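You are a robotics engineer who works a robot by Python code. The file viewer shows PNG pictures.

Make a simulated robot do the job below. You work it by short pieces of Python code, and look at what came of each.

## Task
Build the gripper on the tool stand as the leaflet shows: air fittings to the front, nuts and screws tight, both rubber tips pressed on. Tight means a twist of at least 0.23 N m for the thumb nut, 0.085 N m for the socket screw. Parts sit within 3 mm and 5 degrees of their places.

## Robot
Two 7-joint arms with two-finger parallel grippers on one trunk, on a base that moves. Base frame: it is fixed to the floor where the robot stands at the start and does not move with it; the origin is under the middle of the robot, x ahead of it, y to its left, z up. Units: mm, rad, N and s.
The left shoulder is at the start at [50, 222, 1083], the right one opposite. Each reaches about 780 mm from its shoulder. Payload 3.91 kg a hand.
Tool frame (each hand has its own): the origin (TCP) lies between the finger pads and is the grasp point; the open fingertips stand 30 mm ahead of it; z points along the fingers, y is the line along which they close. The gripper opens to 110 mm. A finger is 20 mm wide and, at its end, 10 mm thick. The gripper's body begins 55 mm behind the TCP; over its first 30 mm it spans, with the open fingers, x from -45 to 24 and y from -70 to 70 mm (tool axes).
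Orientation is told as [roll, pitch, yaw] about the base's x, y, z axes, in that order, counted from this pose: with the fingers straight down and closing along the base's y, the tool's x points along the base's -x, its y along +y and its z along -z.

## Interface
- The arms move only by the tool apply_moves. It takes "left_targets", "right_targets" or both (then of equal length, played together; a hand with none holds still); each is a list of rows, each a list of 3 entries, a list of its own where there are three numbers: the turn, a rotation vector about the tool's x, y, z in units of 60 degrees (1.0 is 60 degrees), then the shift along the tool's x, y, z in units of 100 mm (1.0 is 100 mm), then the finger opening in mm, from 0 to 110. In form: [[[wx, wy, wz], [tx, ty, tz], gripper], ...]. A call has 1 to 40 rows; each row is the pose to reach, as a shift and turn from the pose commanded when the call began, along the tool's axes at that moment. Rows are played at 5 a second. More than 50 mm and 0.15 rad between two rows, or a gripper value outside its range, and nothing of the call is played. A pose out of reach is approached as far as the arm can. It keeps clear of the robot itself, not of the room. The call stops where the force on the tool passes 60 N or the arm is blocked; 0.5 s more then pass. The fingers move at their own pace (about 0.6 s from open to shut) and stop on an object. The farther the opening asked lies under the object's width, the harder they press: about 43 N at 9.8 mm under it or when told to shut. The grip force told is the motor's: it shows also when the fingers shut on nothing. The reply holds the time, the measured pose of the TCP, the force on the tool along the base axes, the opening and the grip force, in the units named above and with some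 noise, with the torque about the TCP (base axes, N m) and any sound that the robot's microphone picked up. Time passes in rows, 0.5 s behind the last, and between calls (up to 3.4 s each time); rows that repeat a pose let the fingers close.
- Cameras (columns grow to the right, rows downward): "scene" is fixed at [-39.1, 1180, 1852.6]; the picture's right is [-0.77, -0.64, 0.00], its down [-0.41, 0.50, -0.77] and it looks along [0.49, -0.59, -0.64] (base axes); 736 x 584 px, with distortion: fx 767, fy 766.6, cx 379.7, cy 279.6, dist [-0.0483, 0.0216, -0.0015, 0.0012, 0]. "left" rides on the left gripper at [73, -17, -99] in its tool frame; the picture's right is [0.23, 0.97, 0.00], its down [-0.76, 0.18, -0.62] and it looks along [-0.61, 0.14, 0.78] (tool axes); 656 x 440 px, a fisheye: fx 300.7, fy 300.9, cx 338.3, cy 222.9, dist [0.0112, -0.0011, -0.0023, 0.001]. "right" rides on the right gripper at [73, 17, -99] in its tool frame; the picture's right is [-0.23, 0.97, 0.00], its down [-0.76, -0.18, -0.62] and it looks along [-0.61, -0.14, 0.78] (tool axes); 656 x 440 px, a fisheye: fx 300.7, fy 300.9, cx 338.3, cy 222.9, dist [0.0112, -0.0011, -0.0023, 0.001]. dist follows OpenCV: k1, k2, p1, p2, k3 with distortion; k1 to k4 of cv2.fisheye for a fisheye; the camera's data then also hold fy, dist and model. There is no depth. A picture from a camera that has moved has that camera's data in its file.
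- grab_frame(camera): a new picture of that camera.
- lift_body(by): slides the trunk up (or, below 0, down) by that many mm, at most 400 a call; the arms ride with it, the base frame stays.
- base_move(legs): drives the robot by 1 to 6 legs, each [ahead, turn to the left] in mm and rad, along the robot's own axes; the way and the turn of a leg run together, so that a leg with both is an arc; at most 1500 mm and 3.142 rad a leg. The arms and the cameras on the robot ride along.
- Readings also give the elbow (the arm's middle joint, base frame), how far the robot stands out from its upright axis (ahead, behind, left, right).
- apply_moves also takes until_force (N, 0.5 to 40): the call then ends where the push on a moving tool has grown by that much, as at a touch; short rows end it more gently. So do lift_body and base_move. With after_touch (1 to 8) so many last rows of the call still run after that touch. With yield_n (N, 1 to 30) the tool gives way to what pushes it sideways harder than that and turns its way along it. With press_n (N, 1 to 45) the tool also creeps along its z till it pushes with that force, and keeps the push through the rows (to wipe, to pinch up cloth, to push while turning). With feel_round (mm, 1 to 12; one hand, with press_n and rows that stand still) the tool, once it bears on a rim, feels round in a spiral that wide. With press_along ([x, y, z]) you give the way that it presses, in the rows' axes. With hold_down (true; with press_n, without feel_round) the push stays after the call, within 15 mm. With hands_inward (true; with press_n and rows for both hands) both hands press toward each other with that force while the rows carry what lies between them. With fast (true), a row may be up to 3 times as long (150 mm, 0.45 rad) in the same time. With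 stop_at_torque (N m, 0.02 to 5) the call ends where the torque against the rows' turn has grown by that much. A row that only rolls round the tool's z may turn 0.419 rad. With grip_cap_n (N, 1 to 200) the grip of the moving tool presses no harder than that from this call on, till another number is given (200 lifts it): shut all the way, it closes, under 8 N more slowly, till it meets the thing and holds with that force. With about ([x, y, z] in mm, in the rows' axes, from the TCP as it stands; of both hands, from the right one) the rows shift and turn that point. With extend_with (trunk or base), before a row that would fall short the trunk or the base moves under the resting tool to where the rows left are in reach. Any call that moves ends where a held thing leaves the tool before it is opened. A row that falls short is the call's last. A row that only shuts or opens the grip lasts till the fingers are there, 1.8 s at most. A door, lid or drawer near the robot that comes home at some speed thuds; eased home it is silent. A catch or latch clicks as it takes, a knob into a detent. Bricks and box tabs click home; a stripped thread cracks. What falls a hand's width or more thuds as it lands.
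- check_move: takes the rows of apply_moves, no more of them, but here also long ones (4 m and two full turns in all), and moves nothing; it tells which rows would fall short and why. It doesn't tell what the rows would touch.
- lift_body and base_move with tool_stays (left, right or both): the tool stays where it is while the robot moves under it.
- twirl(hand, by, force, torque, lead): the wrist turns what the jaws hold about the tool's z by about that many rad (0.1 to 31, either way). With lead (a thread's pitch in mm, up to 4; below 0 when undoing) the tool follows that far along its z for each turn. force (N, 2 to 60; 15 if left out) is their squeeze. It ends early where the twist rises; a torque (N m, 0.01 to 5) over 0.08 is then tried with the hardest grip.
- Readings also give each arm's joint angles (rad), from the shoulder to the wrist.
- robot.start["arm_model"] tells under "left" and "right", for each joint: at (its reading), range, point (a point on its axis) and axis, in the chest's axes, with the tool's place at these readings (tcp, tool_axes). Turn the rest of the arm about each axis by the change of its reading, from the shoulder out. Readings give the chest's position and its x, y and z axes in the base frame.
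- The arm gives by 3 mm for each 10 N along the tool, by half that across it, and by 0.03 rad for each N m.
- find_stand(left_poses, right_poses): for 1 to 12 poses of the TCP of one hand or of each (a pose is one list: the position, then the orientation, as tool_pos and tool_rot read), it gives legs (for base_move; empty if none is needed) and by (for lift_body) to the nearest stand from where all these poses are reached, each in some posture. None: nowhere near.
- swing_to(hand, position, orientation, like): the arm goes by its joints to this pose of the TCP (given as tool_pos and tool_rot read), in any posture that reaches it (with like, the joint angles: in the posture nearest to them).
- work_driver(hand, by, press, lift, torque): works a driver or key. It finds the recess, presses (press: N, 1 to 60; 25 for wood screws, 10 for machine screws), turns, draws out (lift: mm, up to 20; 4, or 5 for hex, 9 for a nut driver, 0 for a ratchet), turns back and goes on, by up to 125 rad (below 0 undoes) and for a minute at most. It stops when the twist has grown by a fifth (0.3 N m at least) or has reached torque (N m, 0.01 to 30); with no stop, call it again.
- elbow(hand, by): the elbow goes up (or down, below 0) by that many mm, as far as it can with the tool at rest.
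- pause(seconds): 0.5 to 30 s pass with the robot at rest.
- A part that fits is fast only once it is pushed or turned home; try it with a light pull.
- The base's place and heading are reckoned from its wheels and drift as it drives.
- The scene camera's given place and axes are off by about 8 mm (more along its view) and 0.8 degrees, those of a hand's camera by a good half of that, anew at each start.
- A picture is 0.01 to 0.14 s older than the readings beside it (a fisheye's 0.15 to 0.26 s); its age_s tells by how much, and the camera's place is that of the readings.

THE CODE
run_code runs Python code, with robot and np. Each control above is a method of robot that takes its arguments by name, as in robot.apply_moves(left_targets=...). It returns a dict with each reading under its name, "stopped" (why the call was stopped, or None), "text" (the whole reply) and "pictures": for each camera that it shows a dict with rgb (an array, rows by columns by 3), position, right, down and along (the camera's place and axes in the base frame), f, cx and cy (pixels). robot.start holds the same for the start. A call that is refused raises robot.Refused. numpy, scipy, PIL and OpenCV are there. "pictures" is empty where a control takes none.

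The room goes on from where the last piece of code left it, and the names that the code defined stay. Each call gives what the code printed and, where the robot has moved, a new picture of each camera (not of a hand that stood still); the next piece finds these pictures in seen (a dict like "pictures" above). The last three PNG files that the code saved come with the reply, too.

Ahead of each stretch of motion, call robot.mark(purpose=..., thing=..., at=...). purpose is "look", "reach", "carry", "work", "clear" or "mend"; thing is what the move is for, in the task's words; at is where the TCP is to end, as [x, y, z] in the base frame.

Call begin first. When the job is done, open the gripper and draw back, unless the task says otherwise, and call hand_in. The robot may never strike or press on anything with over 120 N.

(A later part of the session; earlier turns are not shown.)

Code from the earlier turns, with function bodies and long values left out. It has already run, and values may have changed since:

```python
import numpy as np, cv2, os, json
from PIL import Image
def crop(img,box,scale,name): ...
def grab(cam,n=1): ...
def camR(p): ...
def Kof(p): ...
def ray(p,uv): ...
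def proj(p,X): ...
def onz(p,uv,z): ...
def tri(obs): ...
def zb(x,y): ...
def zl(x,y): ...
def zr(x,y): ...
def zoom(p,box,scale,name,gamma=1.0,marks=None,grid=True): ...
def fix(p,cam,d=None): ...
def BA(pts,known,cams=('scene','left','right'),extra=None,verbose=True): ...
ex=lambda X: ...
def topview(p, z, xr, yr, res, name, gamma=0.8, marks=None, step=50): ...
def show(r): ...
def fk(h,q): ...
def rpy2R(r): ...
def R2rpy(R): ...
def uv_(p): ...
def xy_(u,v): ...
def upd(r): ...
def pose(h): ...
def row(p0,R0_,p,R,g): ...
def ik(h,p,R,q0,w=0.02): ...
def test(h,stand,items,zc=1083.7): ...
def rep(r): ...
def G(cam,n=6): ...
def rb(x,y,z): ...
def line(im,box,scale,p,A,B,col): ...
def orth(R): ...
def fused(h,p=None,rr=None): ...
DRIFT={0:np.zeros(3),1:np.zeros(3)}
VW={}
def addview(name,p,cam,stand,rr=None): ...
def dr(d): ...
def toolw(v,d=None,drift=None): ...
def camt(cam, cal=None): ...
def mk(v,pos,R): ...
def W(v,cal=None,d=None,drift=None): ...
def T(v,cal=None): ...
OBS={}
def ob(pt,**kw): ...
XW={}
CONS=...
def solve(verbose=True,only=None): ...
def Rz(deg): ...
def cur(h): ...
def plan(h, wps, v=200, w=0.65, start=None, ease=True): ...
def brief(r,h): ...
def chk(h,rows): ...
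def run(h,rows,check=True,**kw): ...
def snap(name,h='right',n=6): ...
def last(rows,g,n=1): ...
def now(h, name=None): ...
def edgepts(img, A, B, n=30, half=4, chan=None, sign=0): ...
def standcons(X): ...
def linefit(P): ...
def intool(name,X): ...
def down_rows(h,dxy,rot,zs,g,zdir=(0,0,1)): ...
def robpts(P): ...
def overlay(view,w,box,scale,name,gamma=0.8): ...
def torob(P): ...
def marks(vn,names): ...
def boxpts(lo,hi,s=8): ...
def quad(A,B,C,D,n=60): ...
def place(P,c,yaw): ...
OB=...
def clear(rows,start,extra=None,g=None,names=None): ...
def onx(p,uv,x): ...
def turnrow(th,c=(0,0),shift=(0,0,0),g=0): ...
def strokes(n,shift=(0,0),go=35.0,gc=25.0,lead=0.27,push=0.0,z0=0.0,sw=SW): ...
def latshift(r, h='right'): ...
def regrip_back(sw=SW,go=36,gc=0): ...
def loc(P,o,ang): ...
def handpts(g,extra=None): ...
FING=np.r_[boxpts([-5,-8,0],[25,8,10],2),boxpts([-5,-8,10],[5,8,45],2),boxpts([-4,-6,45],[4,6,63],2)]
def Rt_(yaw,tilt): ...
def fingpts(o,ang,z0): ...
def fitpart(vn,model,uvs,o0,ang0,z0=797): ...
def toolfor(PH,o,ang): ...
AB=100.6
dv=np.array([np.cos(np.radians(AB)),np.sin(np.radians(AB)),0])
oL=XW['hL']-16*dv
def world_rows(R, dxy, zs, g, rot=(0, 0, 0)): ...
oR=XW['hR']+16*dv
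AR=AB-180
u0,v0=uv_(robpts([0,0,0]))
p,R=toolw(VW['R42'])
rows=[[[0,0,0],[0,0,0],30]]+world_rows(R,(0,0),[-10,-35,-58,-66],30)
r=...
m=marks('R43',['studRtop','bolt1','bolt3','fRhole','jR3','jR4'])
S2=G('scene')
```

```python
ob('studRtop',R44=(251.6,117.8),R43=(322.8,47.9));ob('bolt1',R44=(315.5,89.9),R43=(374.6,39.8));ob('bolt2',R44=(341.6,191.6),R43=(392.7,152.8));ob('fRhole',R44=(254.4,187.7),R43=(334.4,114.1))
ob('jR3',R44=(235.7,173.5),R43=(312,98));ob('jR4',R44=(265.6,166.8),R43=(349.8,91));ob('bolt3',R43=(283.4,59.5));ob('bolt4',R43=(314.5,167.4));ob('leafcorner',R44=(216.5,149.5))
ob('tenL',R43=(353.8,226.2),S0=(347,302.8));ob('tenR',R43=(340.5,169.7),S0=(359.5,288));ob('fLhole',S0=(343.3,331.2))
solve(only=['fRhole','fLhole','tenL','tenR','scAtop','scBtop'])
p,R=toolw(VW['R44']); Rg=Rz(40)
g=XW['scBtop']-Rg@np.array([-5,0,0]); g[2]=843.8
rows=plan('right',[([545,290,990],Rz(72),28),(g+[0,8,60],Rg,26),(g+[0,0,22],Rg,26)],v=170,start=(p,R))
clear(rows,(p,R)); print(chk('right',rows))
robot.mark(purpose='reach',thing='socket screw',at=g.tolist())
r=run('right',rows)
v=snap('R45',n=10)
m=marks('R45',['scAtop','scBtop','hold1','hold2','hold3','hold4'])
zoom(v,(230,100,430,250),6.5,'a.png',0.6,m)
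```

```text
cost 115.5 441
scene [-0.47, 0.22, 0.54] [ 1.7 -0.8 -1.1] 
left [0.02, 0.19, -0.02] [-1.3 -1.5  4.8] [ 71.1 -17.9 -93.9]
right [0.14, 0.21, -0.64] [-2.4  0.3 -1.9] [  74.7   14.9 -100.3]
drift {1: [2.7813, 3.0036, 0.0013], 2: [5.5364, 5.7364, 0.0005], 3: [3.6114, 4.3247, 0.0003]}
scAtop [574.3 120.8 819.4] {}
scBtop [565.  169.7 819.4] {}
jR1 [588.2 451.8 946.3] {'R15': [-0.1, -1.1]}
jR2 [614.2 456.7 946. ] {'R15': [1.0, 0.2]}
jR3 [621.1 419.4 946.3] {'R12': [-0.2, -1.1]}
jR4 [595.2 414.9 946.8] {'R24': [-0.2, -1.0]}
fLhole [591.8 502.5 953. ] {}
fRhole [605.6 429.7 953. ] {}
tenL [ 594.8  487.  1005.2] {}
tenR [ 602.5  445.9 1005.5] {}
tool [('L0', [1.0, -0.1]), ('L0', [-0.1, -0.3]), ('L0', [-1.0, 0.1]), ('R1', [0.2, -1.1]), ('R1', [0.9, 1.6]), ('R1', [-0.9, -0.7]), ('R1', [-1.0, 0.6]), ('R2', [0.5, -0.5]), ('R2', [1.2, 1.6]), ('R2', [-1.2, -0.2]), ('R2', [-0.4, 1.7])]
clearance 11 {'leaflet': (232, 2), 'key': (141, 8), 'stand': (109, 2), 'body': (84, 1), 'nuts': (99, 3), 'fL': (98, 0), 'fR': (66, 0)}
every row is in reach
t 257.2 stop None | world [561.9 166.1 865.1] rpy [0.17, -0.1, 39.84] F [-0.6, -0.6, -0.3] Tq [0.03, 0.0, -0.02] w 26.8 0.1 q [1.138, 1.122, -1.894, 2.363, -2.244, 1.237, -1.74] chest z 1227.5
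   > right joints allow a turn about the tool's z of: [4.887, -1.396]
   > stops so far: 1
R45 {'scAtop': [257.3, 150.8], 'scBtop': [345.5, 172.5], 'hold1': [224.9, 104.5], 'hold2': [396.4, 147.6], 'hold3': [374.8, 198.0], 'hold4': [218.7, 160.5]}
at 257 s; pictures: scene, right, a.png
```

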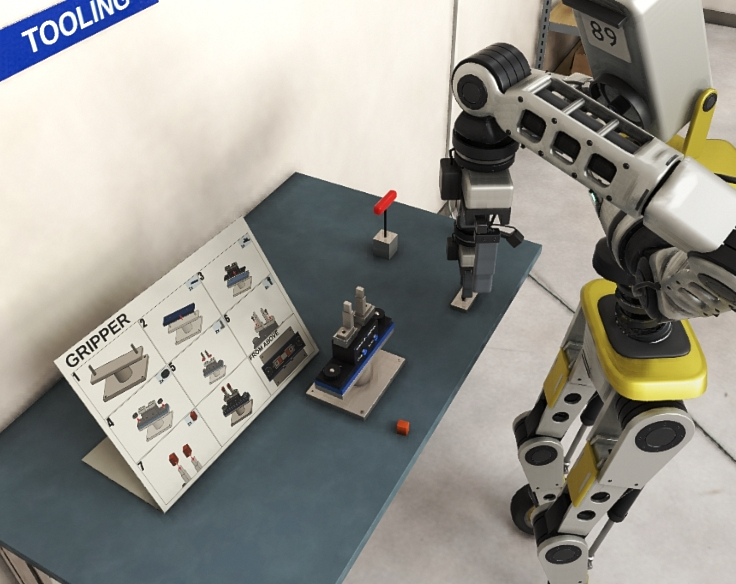

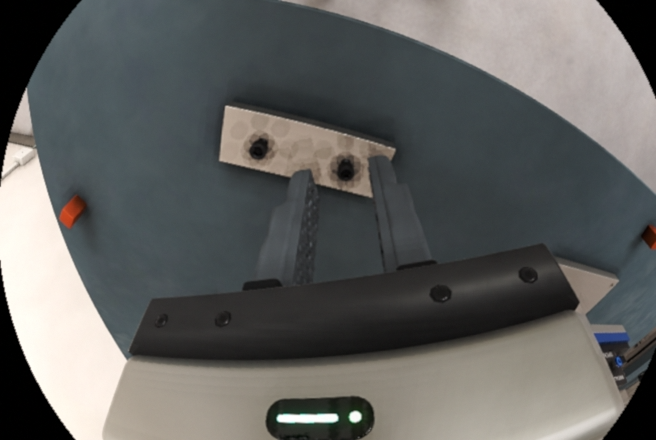

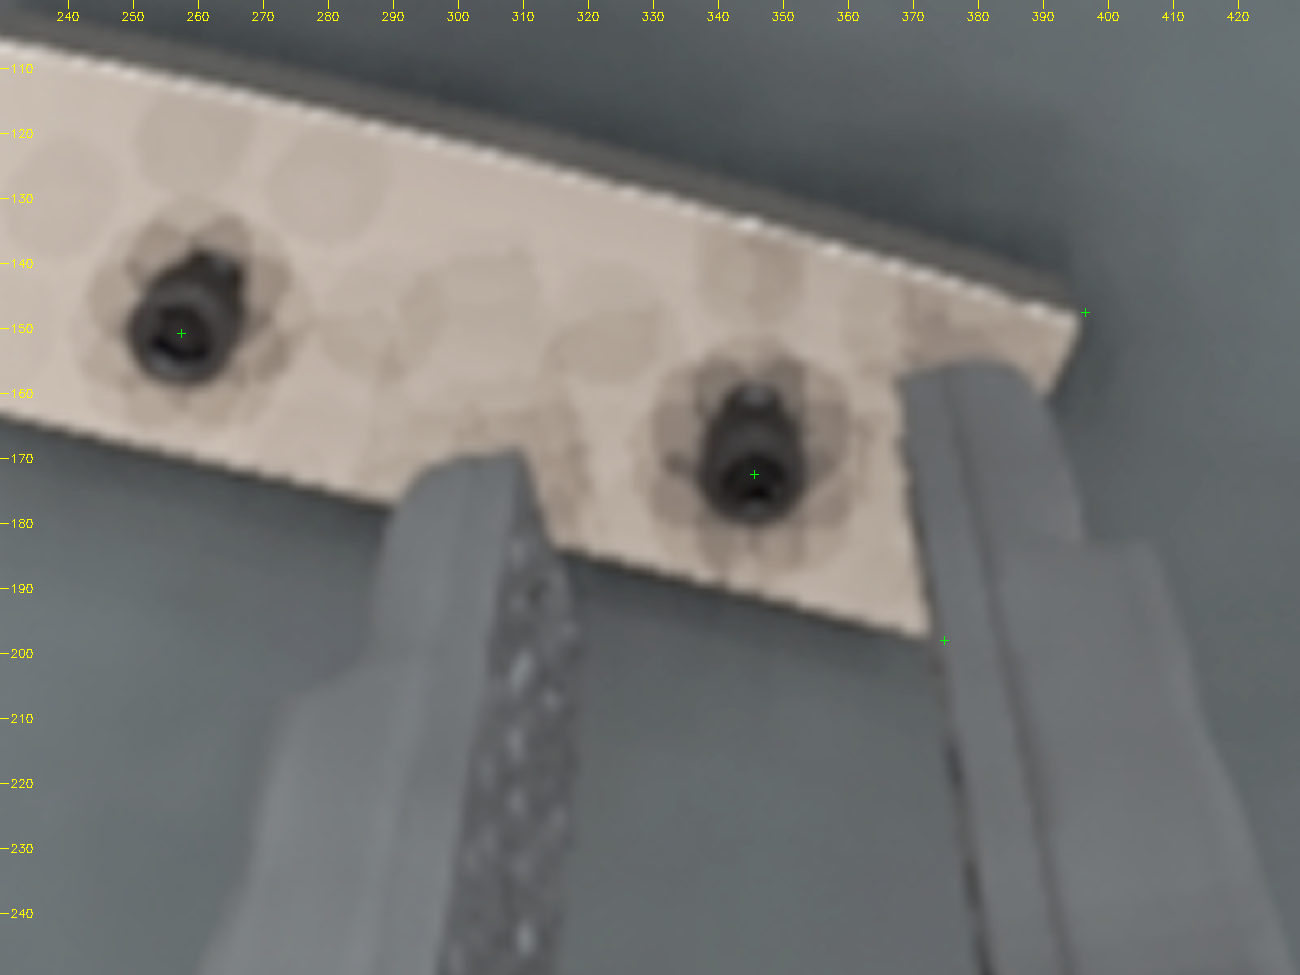

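```python
ob('scAtop',R45=(257.4,151.2));ob('scBtop',R45=(345.6,173.2));ob('hold2',R45=(396,148))
solve(only=['scAtop','scBtop','hold2'])
c=intool('R45',XW['scBtop']); print(c)
dz=c[2]-24.0
rows=down_rows('right',(c[0]+5,c[1]+0.3),(0,0,0),[dz*0.35,dz*0.7,dz*0.92,dz],20)
rows+=last(rows,20)+last(rows,0)
r=run('right',rows)
v=snap('R46',n=10)
zoom(v,(290,140,400,230),11,'a.png',0.6,marks('R46',['scAtop','scBtop']))
```

```text
cost 115.8 447
scene [-0.47, 0.22, 0.54] [ 1.7 -0.8 -1.1] 
left [0.02, 0.19, -0.02] [-1.3 -1.5  4.8] [ 71.1 -17.9 -93.9]
right [0.14, 0.21, -0.64] [-2.4  0.3 -1.9] [  74.7   14.9 -100.3]
drift {1: [2.776, 2.986, 0.0013], 2: [5.5167, 5.7134, 0.0005], 3: [3.4929, 4.2494, -0.0002]}
hold2 [542.2 190.9 808. ] {}
scAtop [574.3 120.8 819.4] {}
scBtop [565.  169.8 819.3] {}
jR1 [588.2 451.7 946.3] {'R15': [-0.1, -1.1]}
jR2 [614.2 456.7 946. ] {'R15': [1.0, 0.2]}
jR3 [621.1 419.4 946.3] {'R12': [-0.2, -1.1]}
jR4 [595.2 414.9 946.8] {'R24': [-0.2, -1.0]}
tool [('L0', [1.0, -0.1]), ('L0', [-0.1, -0.3]), ('L0', [-1.0, 0.1]), ('R1', [0.2, -1.1]), ('R1', [0.9, 1.6]), ('R1', [-0.9, -0.7]), ('R1', [-1.0, 0.6]), ('R2', [0.5, -0.5]), ('R2', [1.2, 1.6]), ('R2', [-1.2, -0.2]), ('R2', [-0.4, 1.7])]
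[-5.1  0.8 45.9]
t 258.7 stop None | world [561.4 169.2 844.6] rpy [0.16, -0.1, 39.85] F [0.0, -1.2, 0.5] Tq [0.0, -0.02, 0.01] w 8.9 43.0 q [1.094, 1.082, -1.908, 2.306, -2.29, 1.203, -1.728] chest z 1227.5
   > left_mean force: [0.28, -0.26, 0.0]
   > right_mean force: [0.15, -0.46, -0.09]
   > right joints allow a turn about the tool's z of: [5.76, -1.571]
   > stops so far: 1
R46 {'scAtop': [240.6, 166.8], 'scBtop': [339.4, 190.7]}
at 259 s; pictures: scene, right, a.png
```

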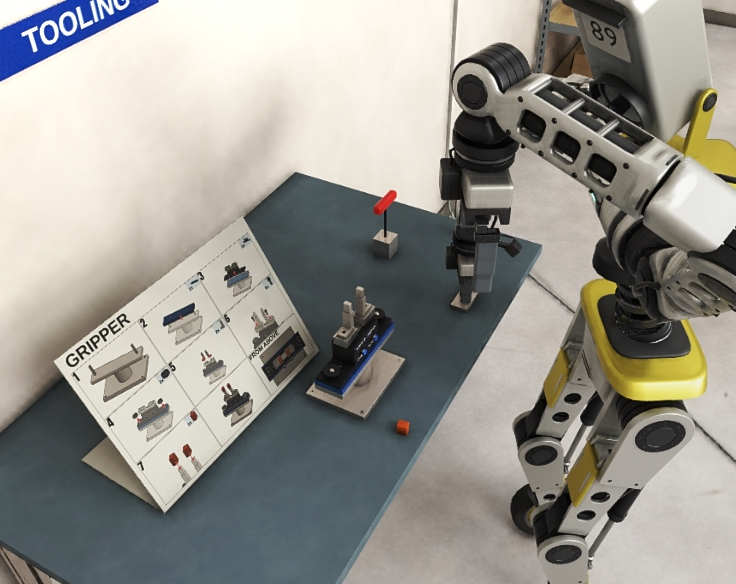

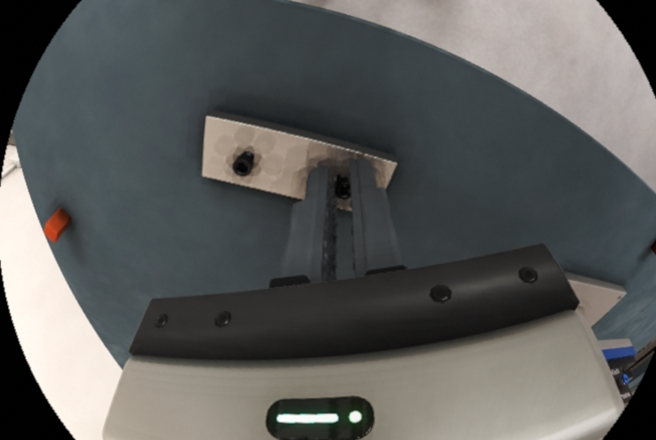

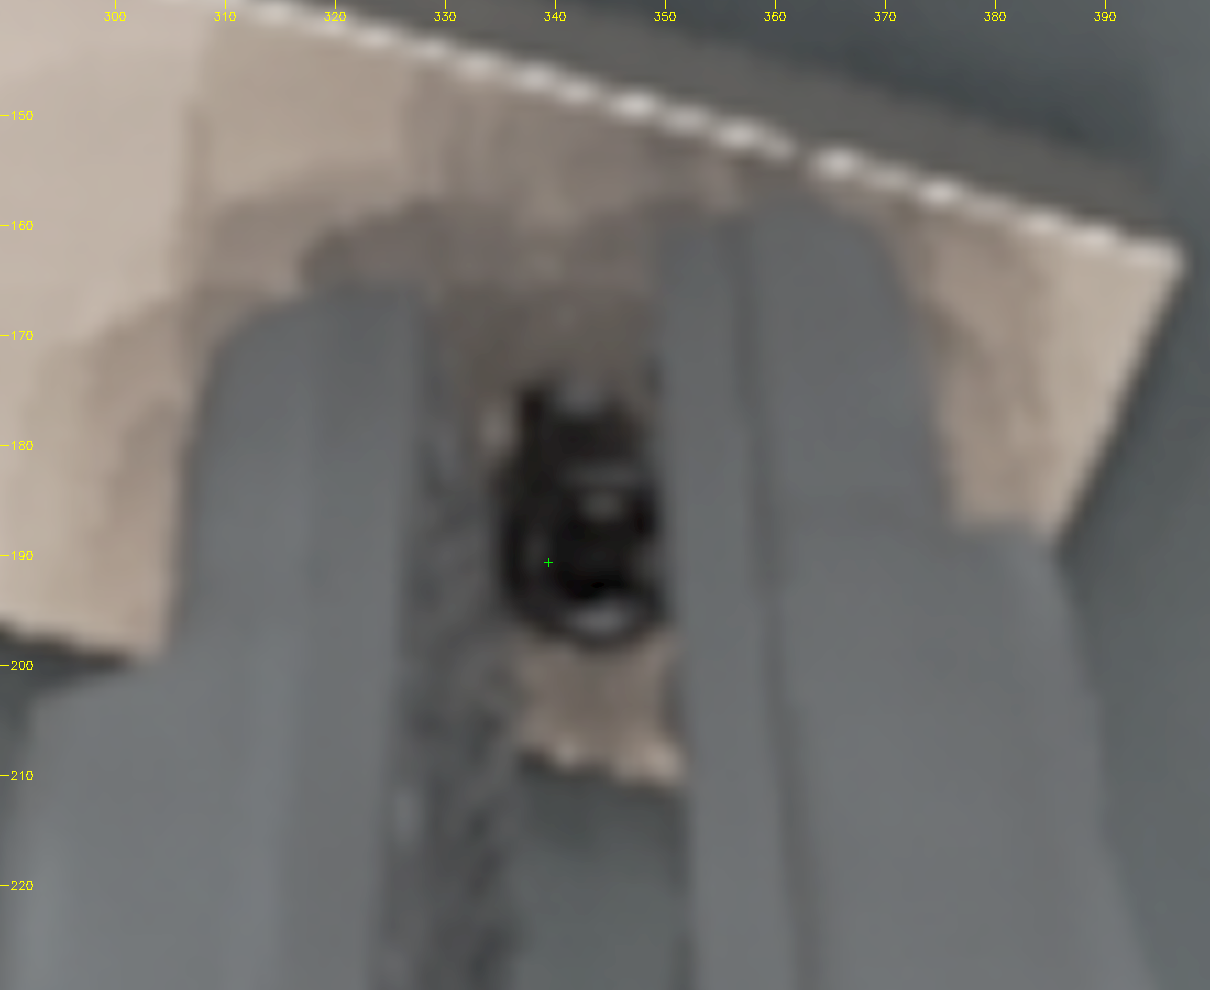

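```python
ob('scAtop',R46=(242.7,167.3));ob('hold2',R46=(397.3,162.5))
m=marks('R46',['scAtop']); zoom(v,(220,140,270,190),12,'b.png',0.6,m)
del OBS['scAtop']['R46']; solve(verbose=False)
p,R=toolw(VW['R46']); zh=p[2]-XW['scBtop'][2]; SH=onz(T('R46'),(343.3,190.8),zh); print(p,SH)
scrP=boxpts([-4.3,-4.3,0],[4.3,4.3,5],2)+SH; scrP=np.r_[scrP,boxpts([-2.5,-2.5,5],[2.5,2.5,22],2)+SH]
for yw in(100.6,92,85):
    Rg=Rz(yw); tg=XW['fRhole']-Rg@(SH+[0,0,21])+[0,0,6]
    up=[[[0,0,0],[0,0,-z/100],0] for z in(3,9,18)]
    st=(p+R@[0,0,-18],R)
    wp=[(p+[0,3,70],Rz(48),0),([590,320,1000],Rz(75),0),(tg-14*dv+[0,0,16],Rg,0),(tg,Rg,0)]
    r2=plan('right',wp,v=170,start=st)
    rows=up+[[q[0],[q[1][0],q[1][1],q[1][2]-0.18],0] for q in r2]
    c=chk('right',rows); print(yw,tg,c)
    if 'fall short' not in c: break
clear(rows,(p,R),scrP,9)
```

```text
R46 {'scAtop': [240.6, 166.8]}
[561.3 169.2 844.4] [-3.3 -0.3 25. ]
100.6 [ 605.9  426.4 1004.9] every row is in reach
clearance 16 {'leaflet': (153, 15), 'key': (139, 4), 'stand': (69, 11), 'body': (12, 15), 'nuts': (63, 15), 'fL': (46, 15), 'fR': (5, 15)}
at 259 s; pictures: scene, b.png
```

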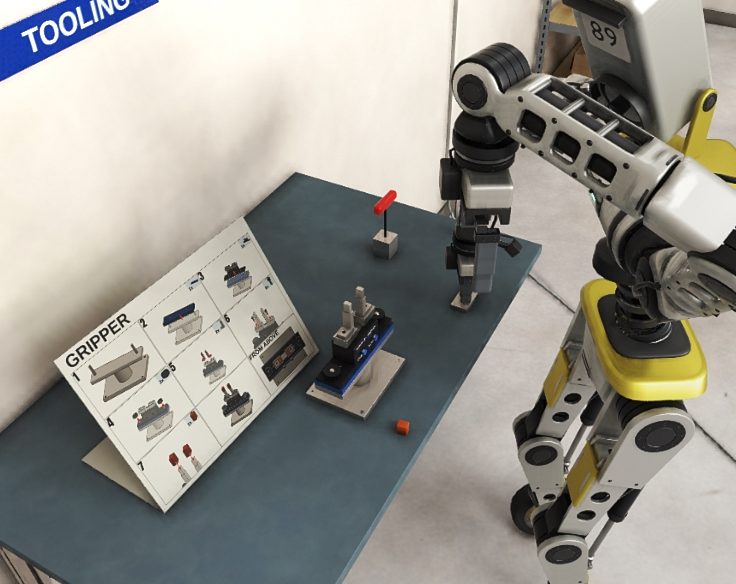

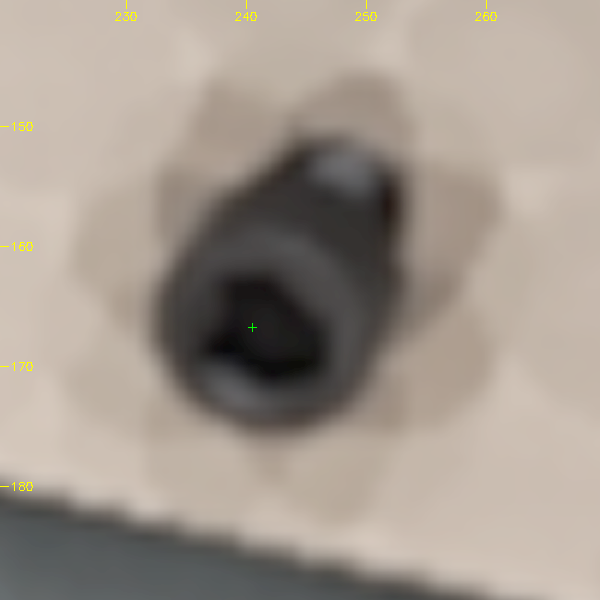

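```python
def lift_then(p,R,wp,g=0,ups=(3,9,18),v=170):
    up=[[[0,0,0],[0,0,-z/100],g] for z in ups]
    r2=plan('right',wp,v=v,start=(p+R@[0,0,-ups[-1]],R))
    return up+[[q[0],[q[1][0],q[1][1],q[1][2]-ups[-1]/100],q[2]] for q in r2]
Rg=Rz(100); tg=XW['fRhole']-Rg@(SH+[0,0,21])+[0,0,6]
rows=lift_then(p,R,[(p+[0,3,70],Rz(48),0),([590,320,1000],Rz(75),0),(tg-16*dv+[0,0,16],Rg,0),(tg-2*dv,Rg,0)])
robot.mark(purpose='carry',thing='socket screw',at=(tg-[0,0,16]).tolist())
r=run('right',rows)
v=snap('R47',n=12)
m=marks('R47',['studRtop','bolt1','bolt3','fRhole','jR3','jR4'])
zoom(v,(260,30,400,210),7,'a.png',0.6,m)
zoom(v,(315,135,370,205),16,'b.png',0.55,m)
```

```text
t 262.3 stop None | world [ 603.5  425.4 1004.4] rpy [-0.24, 0.09, 100.26] F [-0.1, -0.6, -0.1] Tq [0.0, 0.0, 0.01] w 8.9 43.5 q [1.517, 0.387, -1.611, 1.628, -1.628, 1.517, -2.939] chest z 1228.2
   > right joints allow a turn about the tool's z of: [5.934, 0.0]
   > stops so far: 1
R47 {'studRtop': [324.4, 77.3], 'bolt1': [384.3, 58.2], 'bolt3': [280.8, 81.8], 'fRhole': [339.0, 167.8], 'jR3': [311.3, 147.5], 'jR4': [356.6, 139.0]}
at 262 s; pictures: scene, right, a.png, b.png
```

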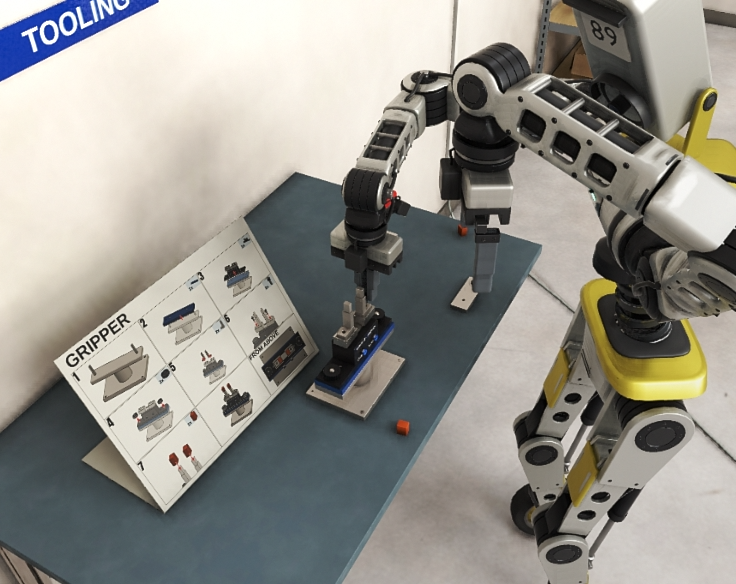

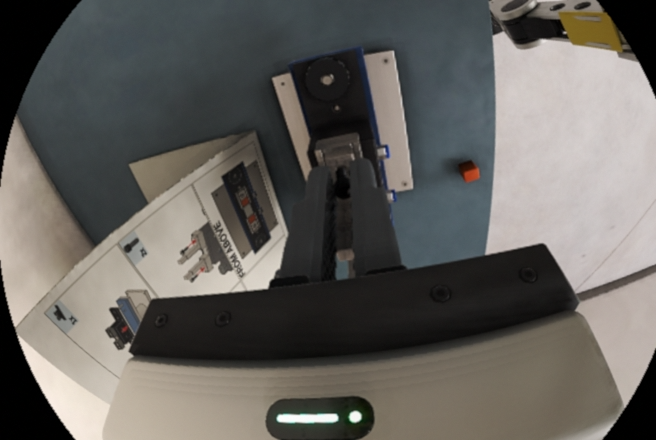

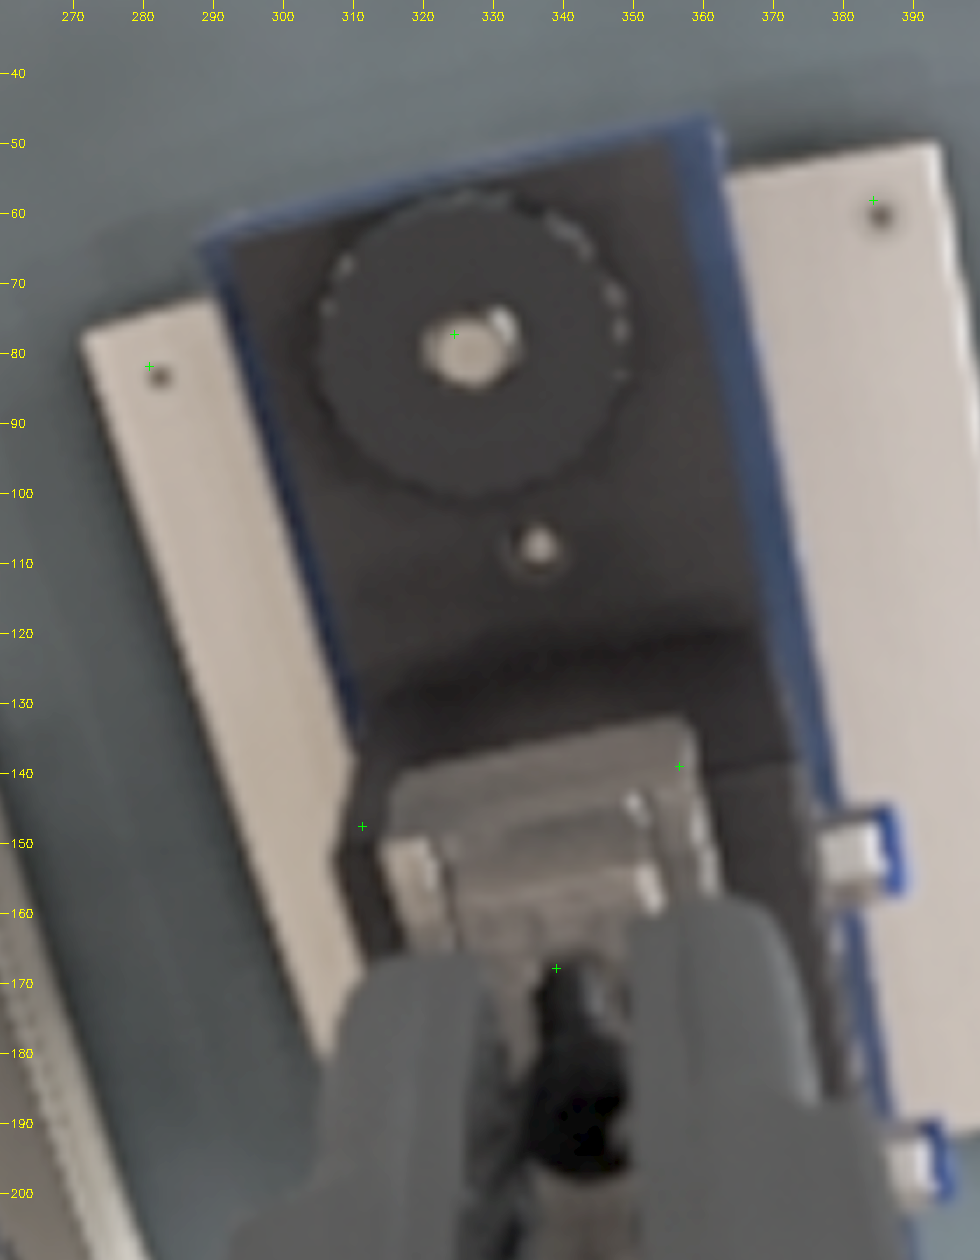

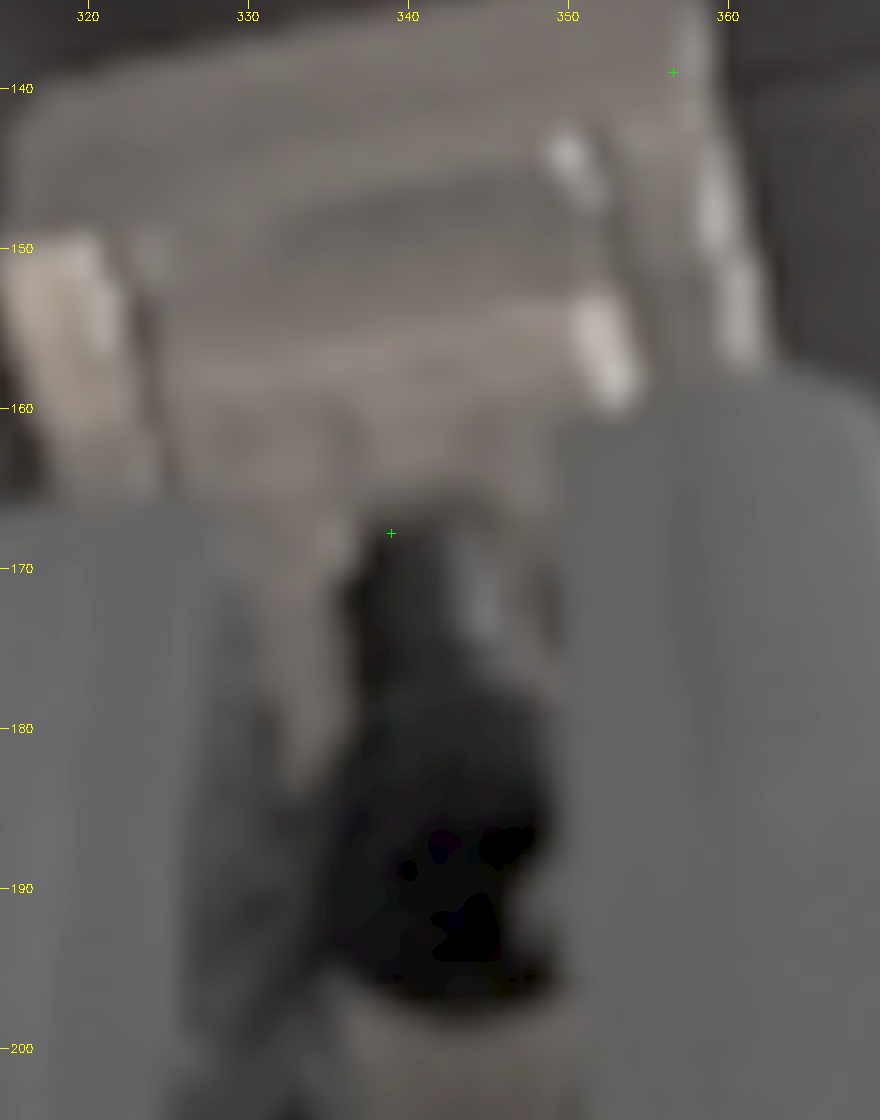

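```python
ob('studRtop',R47=(326.5,80));ob('bolt1',R47=(385.3,60.4));ob('bolt3',R47=(282.5,83.4));ob('jR3',R47=(313.8,149.7));ob('jR4',R47=(358.7,141.3))
ob('pinR',R47=(336.6,107.4),R44=(265,136.2),R43=(331.2,73.6),R41=(330.8,81.1))
solve(only=['fRhole','pinR'])
t=T('R47'); c=intool('R47',XW['fRhole']); p,R=toolw(VW['R47']); print('hole in tool',c,np.degrees(R2rpy(R)).round(2).tolist(),'view corr',VW['R47']['d'].round(4).tolist())
def circ(c,r,n=12): return np.array([np.array(c)+r*np.array([np.cos(a),np.sin(a),0]) for a in np.arange(n)*2*np.pi/n])
im=zoom(v,(315,135,370,205),16,None,0.55)
def draw(im,box,scale,P,col):
    for u_,v_ in P: cv2.circle(im,(int(round((u_-box[0]+0.5)*scale-0.5)),int(round((v_-box[1]+0.5)*scale-0.5))),2,col,-1)
draw(im,(315,135),16,proj(t,circ(SH,4.25,24)),(0,255,0));draw(im,(315,135),16,proj(t,circ(SH+[0,0,21],2.4,24)),(255,0,0));draw(im,(315,135),16,proj(t,circ(c,3,24)),(0,200,255))
draw(im,(315,135),16,proj(W('R47'),place(np.array([[25,8,953],[25,-8,953]]),XW['fRhole']+16*dv,AR)),(255,255,0))
Image.fromarray(im).save('a.png')
```

```text
cost 121.9 464
scene [-0.47, 0.22, 0.53] [ 1.7 -0.7 -1.2] 
left [0.02, 0.2, -0.02] [-1.3 -1.5  4.8] [ 71.1 -17.9 -93.9]
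right [0.14, 0.22, -0.64] [-2.4  0.3 -1.9] [  74.7   14.9 -100.3]
drift {1: [2.7531, 3.0819, 0.0013], 2: [5.4438, 5.8615, 0.0005], 3: [3.9564, 3.6586, -0.0017]}
studLtop [583.6 545.1 899.8] {'S0': [-0.2, -1.0]}
jR1 [588.1 451.9 946.2] {'R15': [-0.1, -1.2]}
jR2 [614.1 456.8 945.9] {'R15': [1.0, 0.2]}
jR3 [621.  419.5 946.2] {'R12': [-0.3, -1.1]}
fRhole [605.5 429.8 952.9] {}
pinR [608.5 413.3 883.4] {}
tool [('L0', [1.1, -0.1]), ('L0', [-0.2, -0.4]), ('L0', [-1.1, 0.1]), ('R1', [0.2, -1.1]), ('R1', [0.9, 1.6]), ('R1', [-0.9, -0.7]), ('R1', [-1.0, 0.7]), ('R2', [0.5, -0.4]), ('R2', [1.2, 1.7]), ('R2', [-1.2, -0.1]), ('R2', [-0.4, 1.7])]
hole in tool [-5.5 -1.7 51.1] [-0.27, 0.15, 100.11] view corr [-0.0008, -0.0003, 0.0001, 0.5825, -0.8578, 0.0458]
at 262 s; pictures: a.png
```

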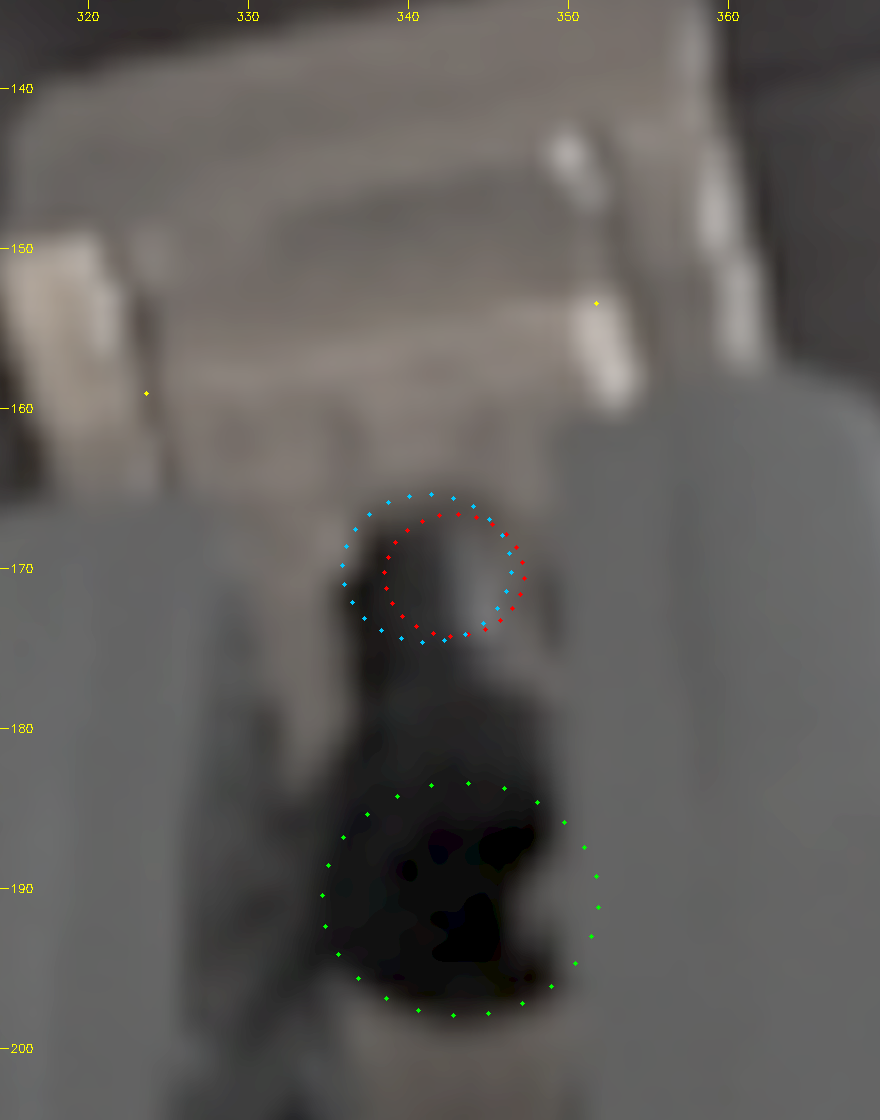

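```python
zd=R.T@np.array([0,0,-1.])
zs=[0.5,2,3.2]+list(np.arange(4,9,0.7))+list(np.arange(9.5,19.5,0.9))
rows=down_rows('right',(-2.2,-1.2),(0,0,0),zs,0,zd)
r=run('right',rows,until_force=3)
v=snap('R48',n=12)
m=marks('R48',['studRtop','bolt1','bolt3','fRhole','jR3','jR4'])
zoom(v,(300,125,385,215),12,'a.png',0.55,m)
```

```text
t 264.7 stop stopped in row 10 (right hand): the force on the tool changed by as much as was asked; the commanded pose now lies on the row's line, as far along as the tool got | world [ 606.6  426.  1000.3] rpy [-0.25, 0.04, 100.1] F [0.2, 0.4, 0.2] Tq [0.0, -0.02, 0.03] w 8.8 42.8 q [1.508, 0.386, -1.616, 1.616, -1.637, 1.506, -2.946] chest z 1228.1
   > right joints allow a turn about the tool's z of: [5.934, 0.0]
   > stops so far: 1
   > stopped in row 10 (right hand): the force on the tool changed by as much as was asked; the commanded pose now lies on the row's line, as far along as the tool got
R48 {'studRtop': [328.6, 78.0], 'bolt1': [388.0, 58.5], 'bolt3': [283.0, 82.3], 'fRhole': [344.3, 171.0], 'jR3': [315.9, 150.1], 'jR4': [362.4, 141.5]}
at 265 s; pictures: scene, right, a.png
```

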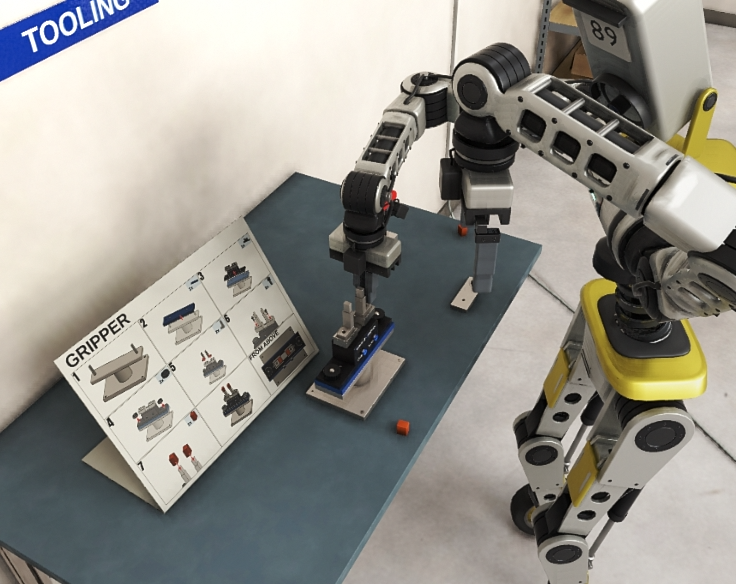

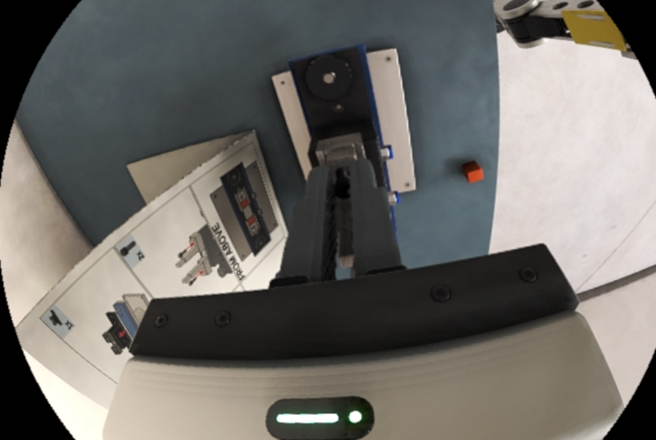

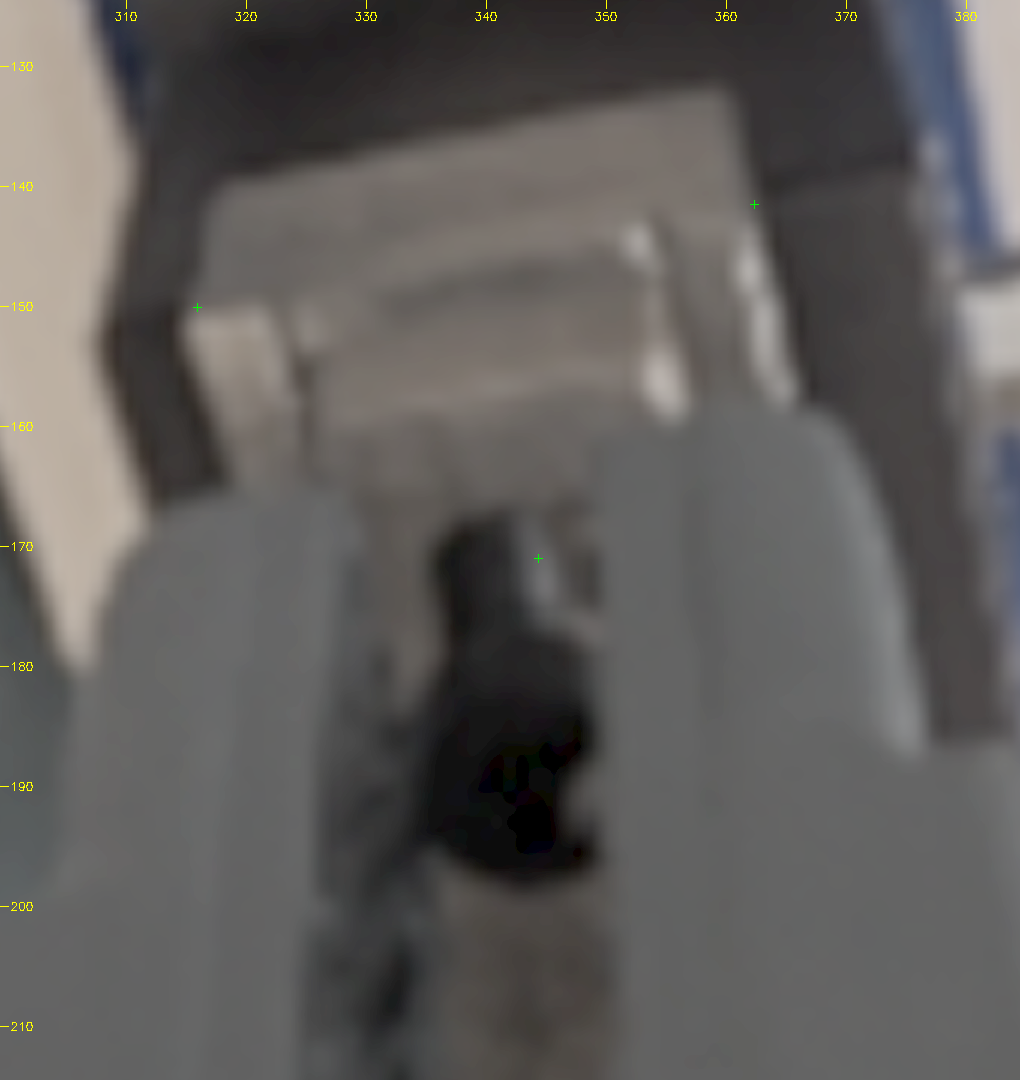

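```python
zs=[-0.7,-0.7]+list(np.arange(0,5,0.7))+list(np.arange(5.6,15,0.9))
rows=down_rows('right',(-0.1,1.15),(0,0,0),zs,0,zd); rows[0][1][1]=0.004
r=run('right',rows,until_force=3)
v=snap('R49',n=12)
m=marks('R49',['studRtop','bolt1','bolt3','fRhole','jR3','jR4'])
zoom(v,(300,125,385,215),12,'a.png',0.55,m)
```

```text
t 266.8 stop stopped in row 8 (right hand): the force on the tool changed by as much as was asked; the commanded pose now lies on the row's line, as far along as the tool got | world [606.2 426.3 999.8] rpy [-0.18, 0.03, 100.02] F [-0.3, -0.4, 0.1] Tq [0.02, 0.0, 0.02] w 8.8 42.8 q [1.506, 0.384, -1.616, 1.614, -1.637, 1.506, -2.946] chest z 1228.2
   > right joints allow a turn about the tool's z of: [5.934, 0.0]
   > stops so far: 1
   > stopped in row 8 (right hand): the force on the tool changed by as much as was asked; the commanded pose now lies on the row's line, as far along as the tool got
R49 {'studRtop': [327.9, 77.7], 'bolt1': [387.5, 58.2], 'bolt3': [282.4, 82.2], 'fRhole': [343.7, 170.8], 'jR3': [315.2, 149.9], 'jR4': [361.8, 141.2]}
at 267 s; pictures: scene, a.png
```

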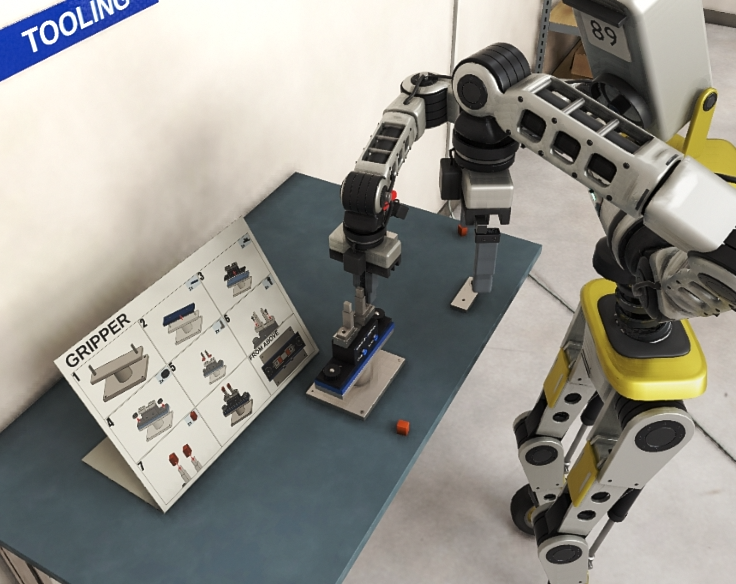

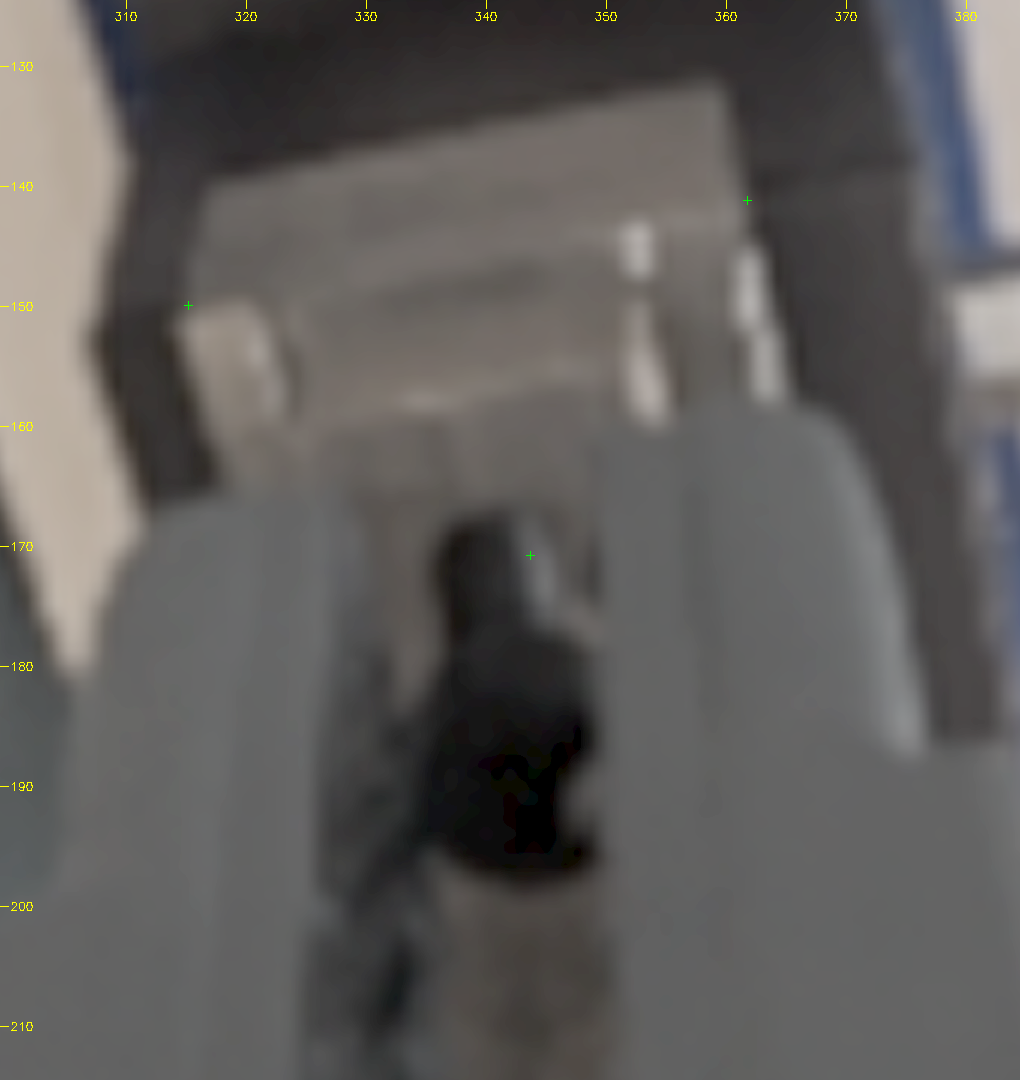

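```python
r=run('right',[[[0,0,0],[0,0,0],0]]*3,check=False,press_n=5,feel_round=2.5)
v=snap('R50',n=12)
m=marks('R50',['studRtop','bolt1','bolt3','fRhole','jR3','jR4'])
zoom(v,(300,125,385,215),12,'a.png',0.55,m)
```

```text
t 273.8 stop stopped in row 3 (right hand): it sank and bears again, or is held from two sides; the commanded pose is now the measured one | world [606.  427.  987.4] rpy [-0.03, 0.77, 99.95] F [0.2, 0.8, -0.3] Tq [-0.05, -0.01, 0.01] w 8.5 42.9 q [1.487, 0.374, -1.628, 1.593, -1.648, 1.499, -2.953] chest z 1228.1
   > left_mean force: [0.0, 0.08, -0.01]
   > right_mean force: [0.84, 0.28, 4.06]
   > right joints allow a turn about the tool's z of: [5.934, 0.0]
   > the right tool went since the first touch: [0.0, 0.4, 0.0]
   > stops so far: 1
   > stopped in row 3 (right hand): it sank and bears again, or is held from two sides; the commanded pose is now the measured one
R50 {'studRtop': [326.8, 82.1], 'bolt1': [388.9, 61.6], 'bolt3': [279.9, 86.8], 'fRhole': [343.6, 182.1], 'jR3': [313.2, 159.7], 'jR4': [362.9, 150.4]}
at 274 s; pictures: scene, right, a.png
```

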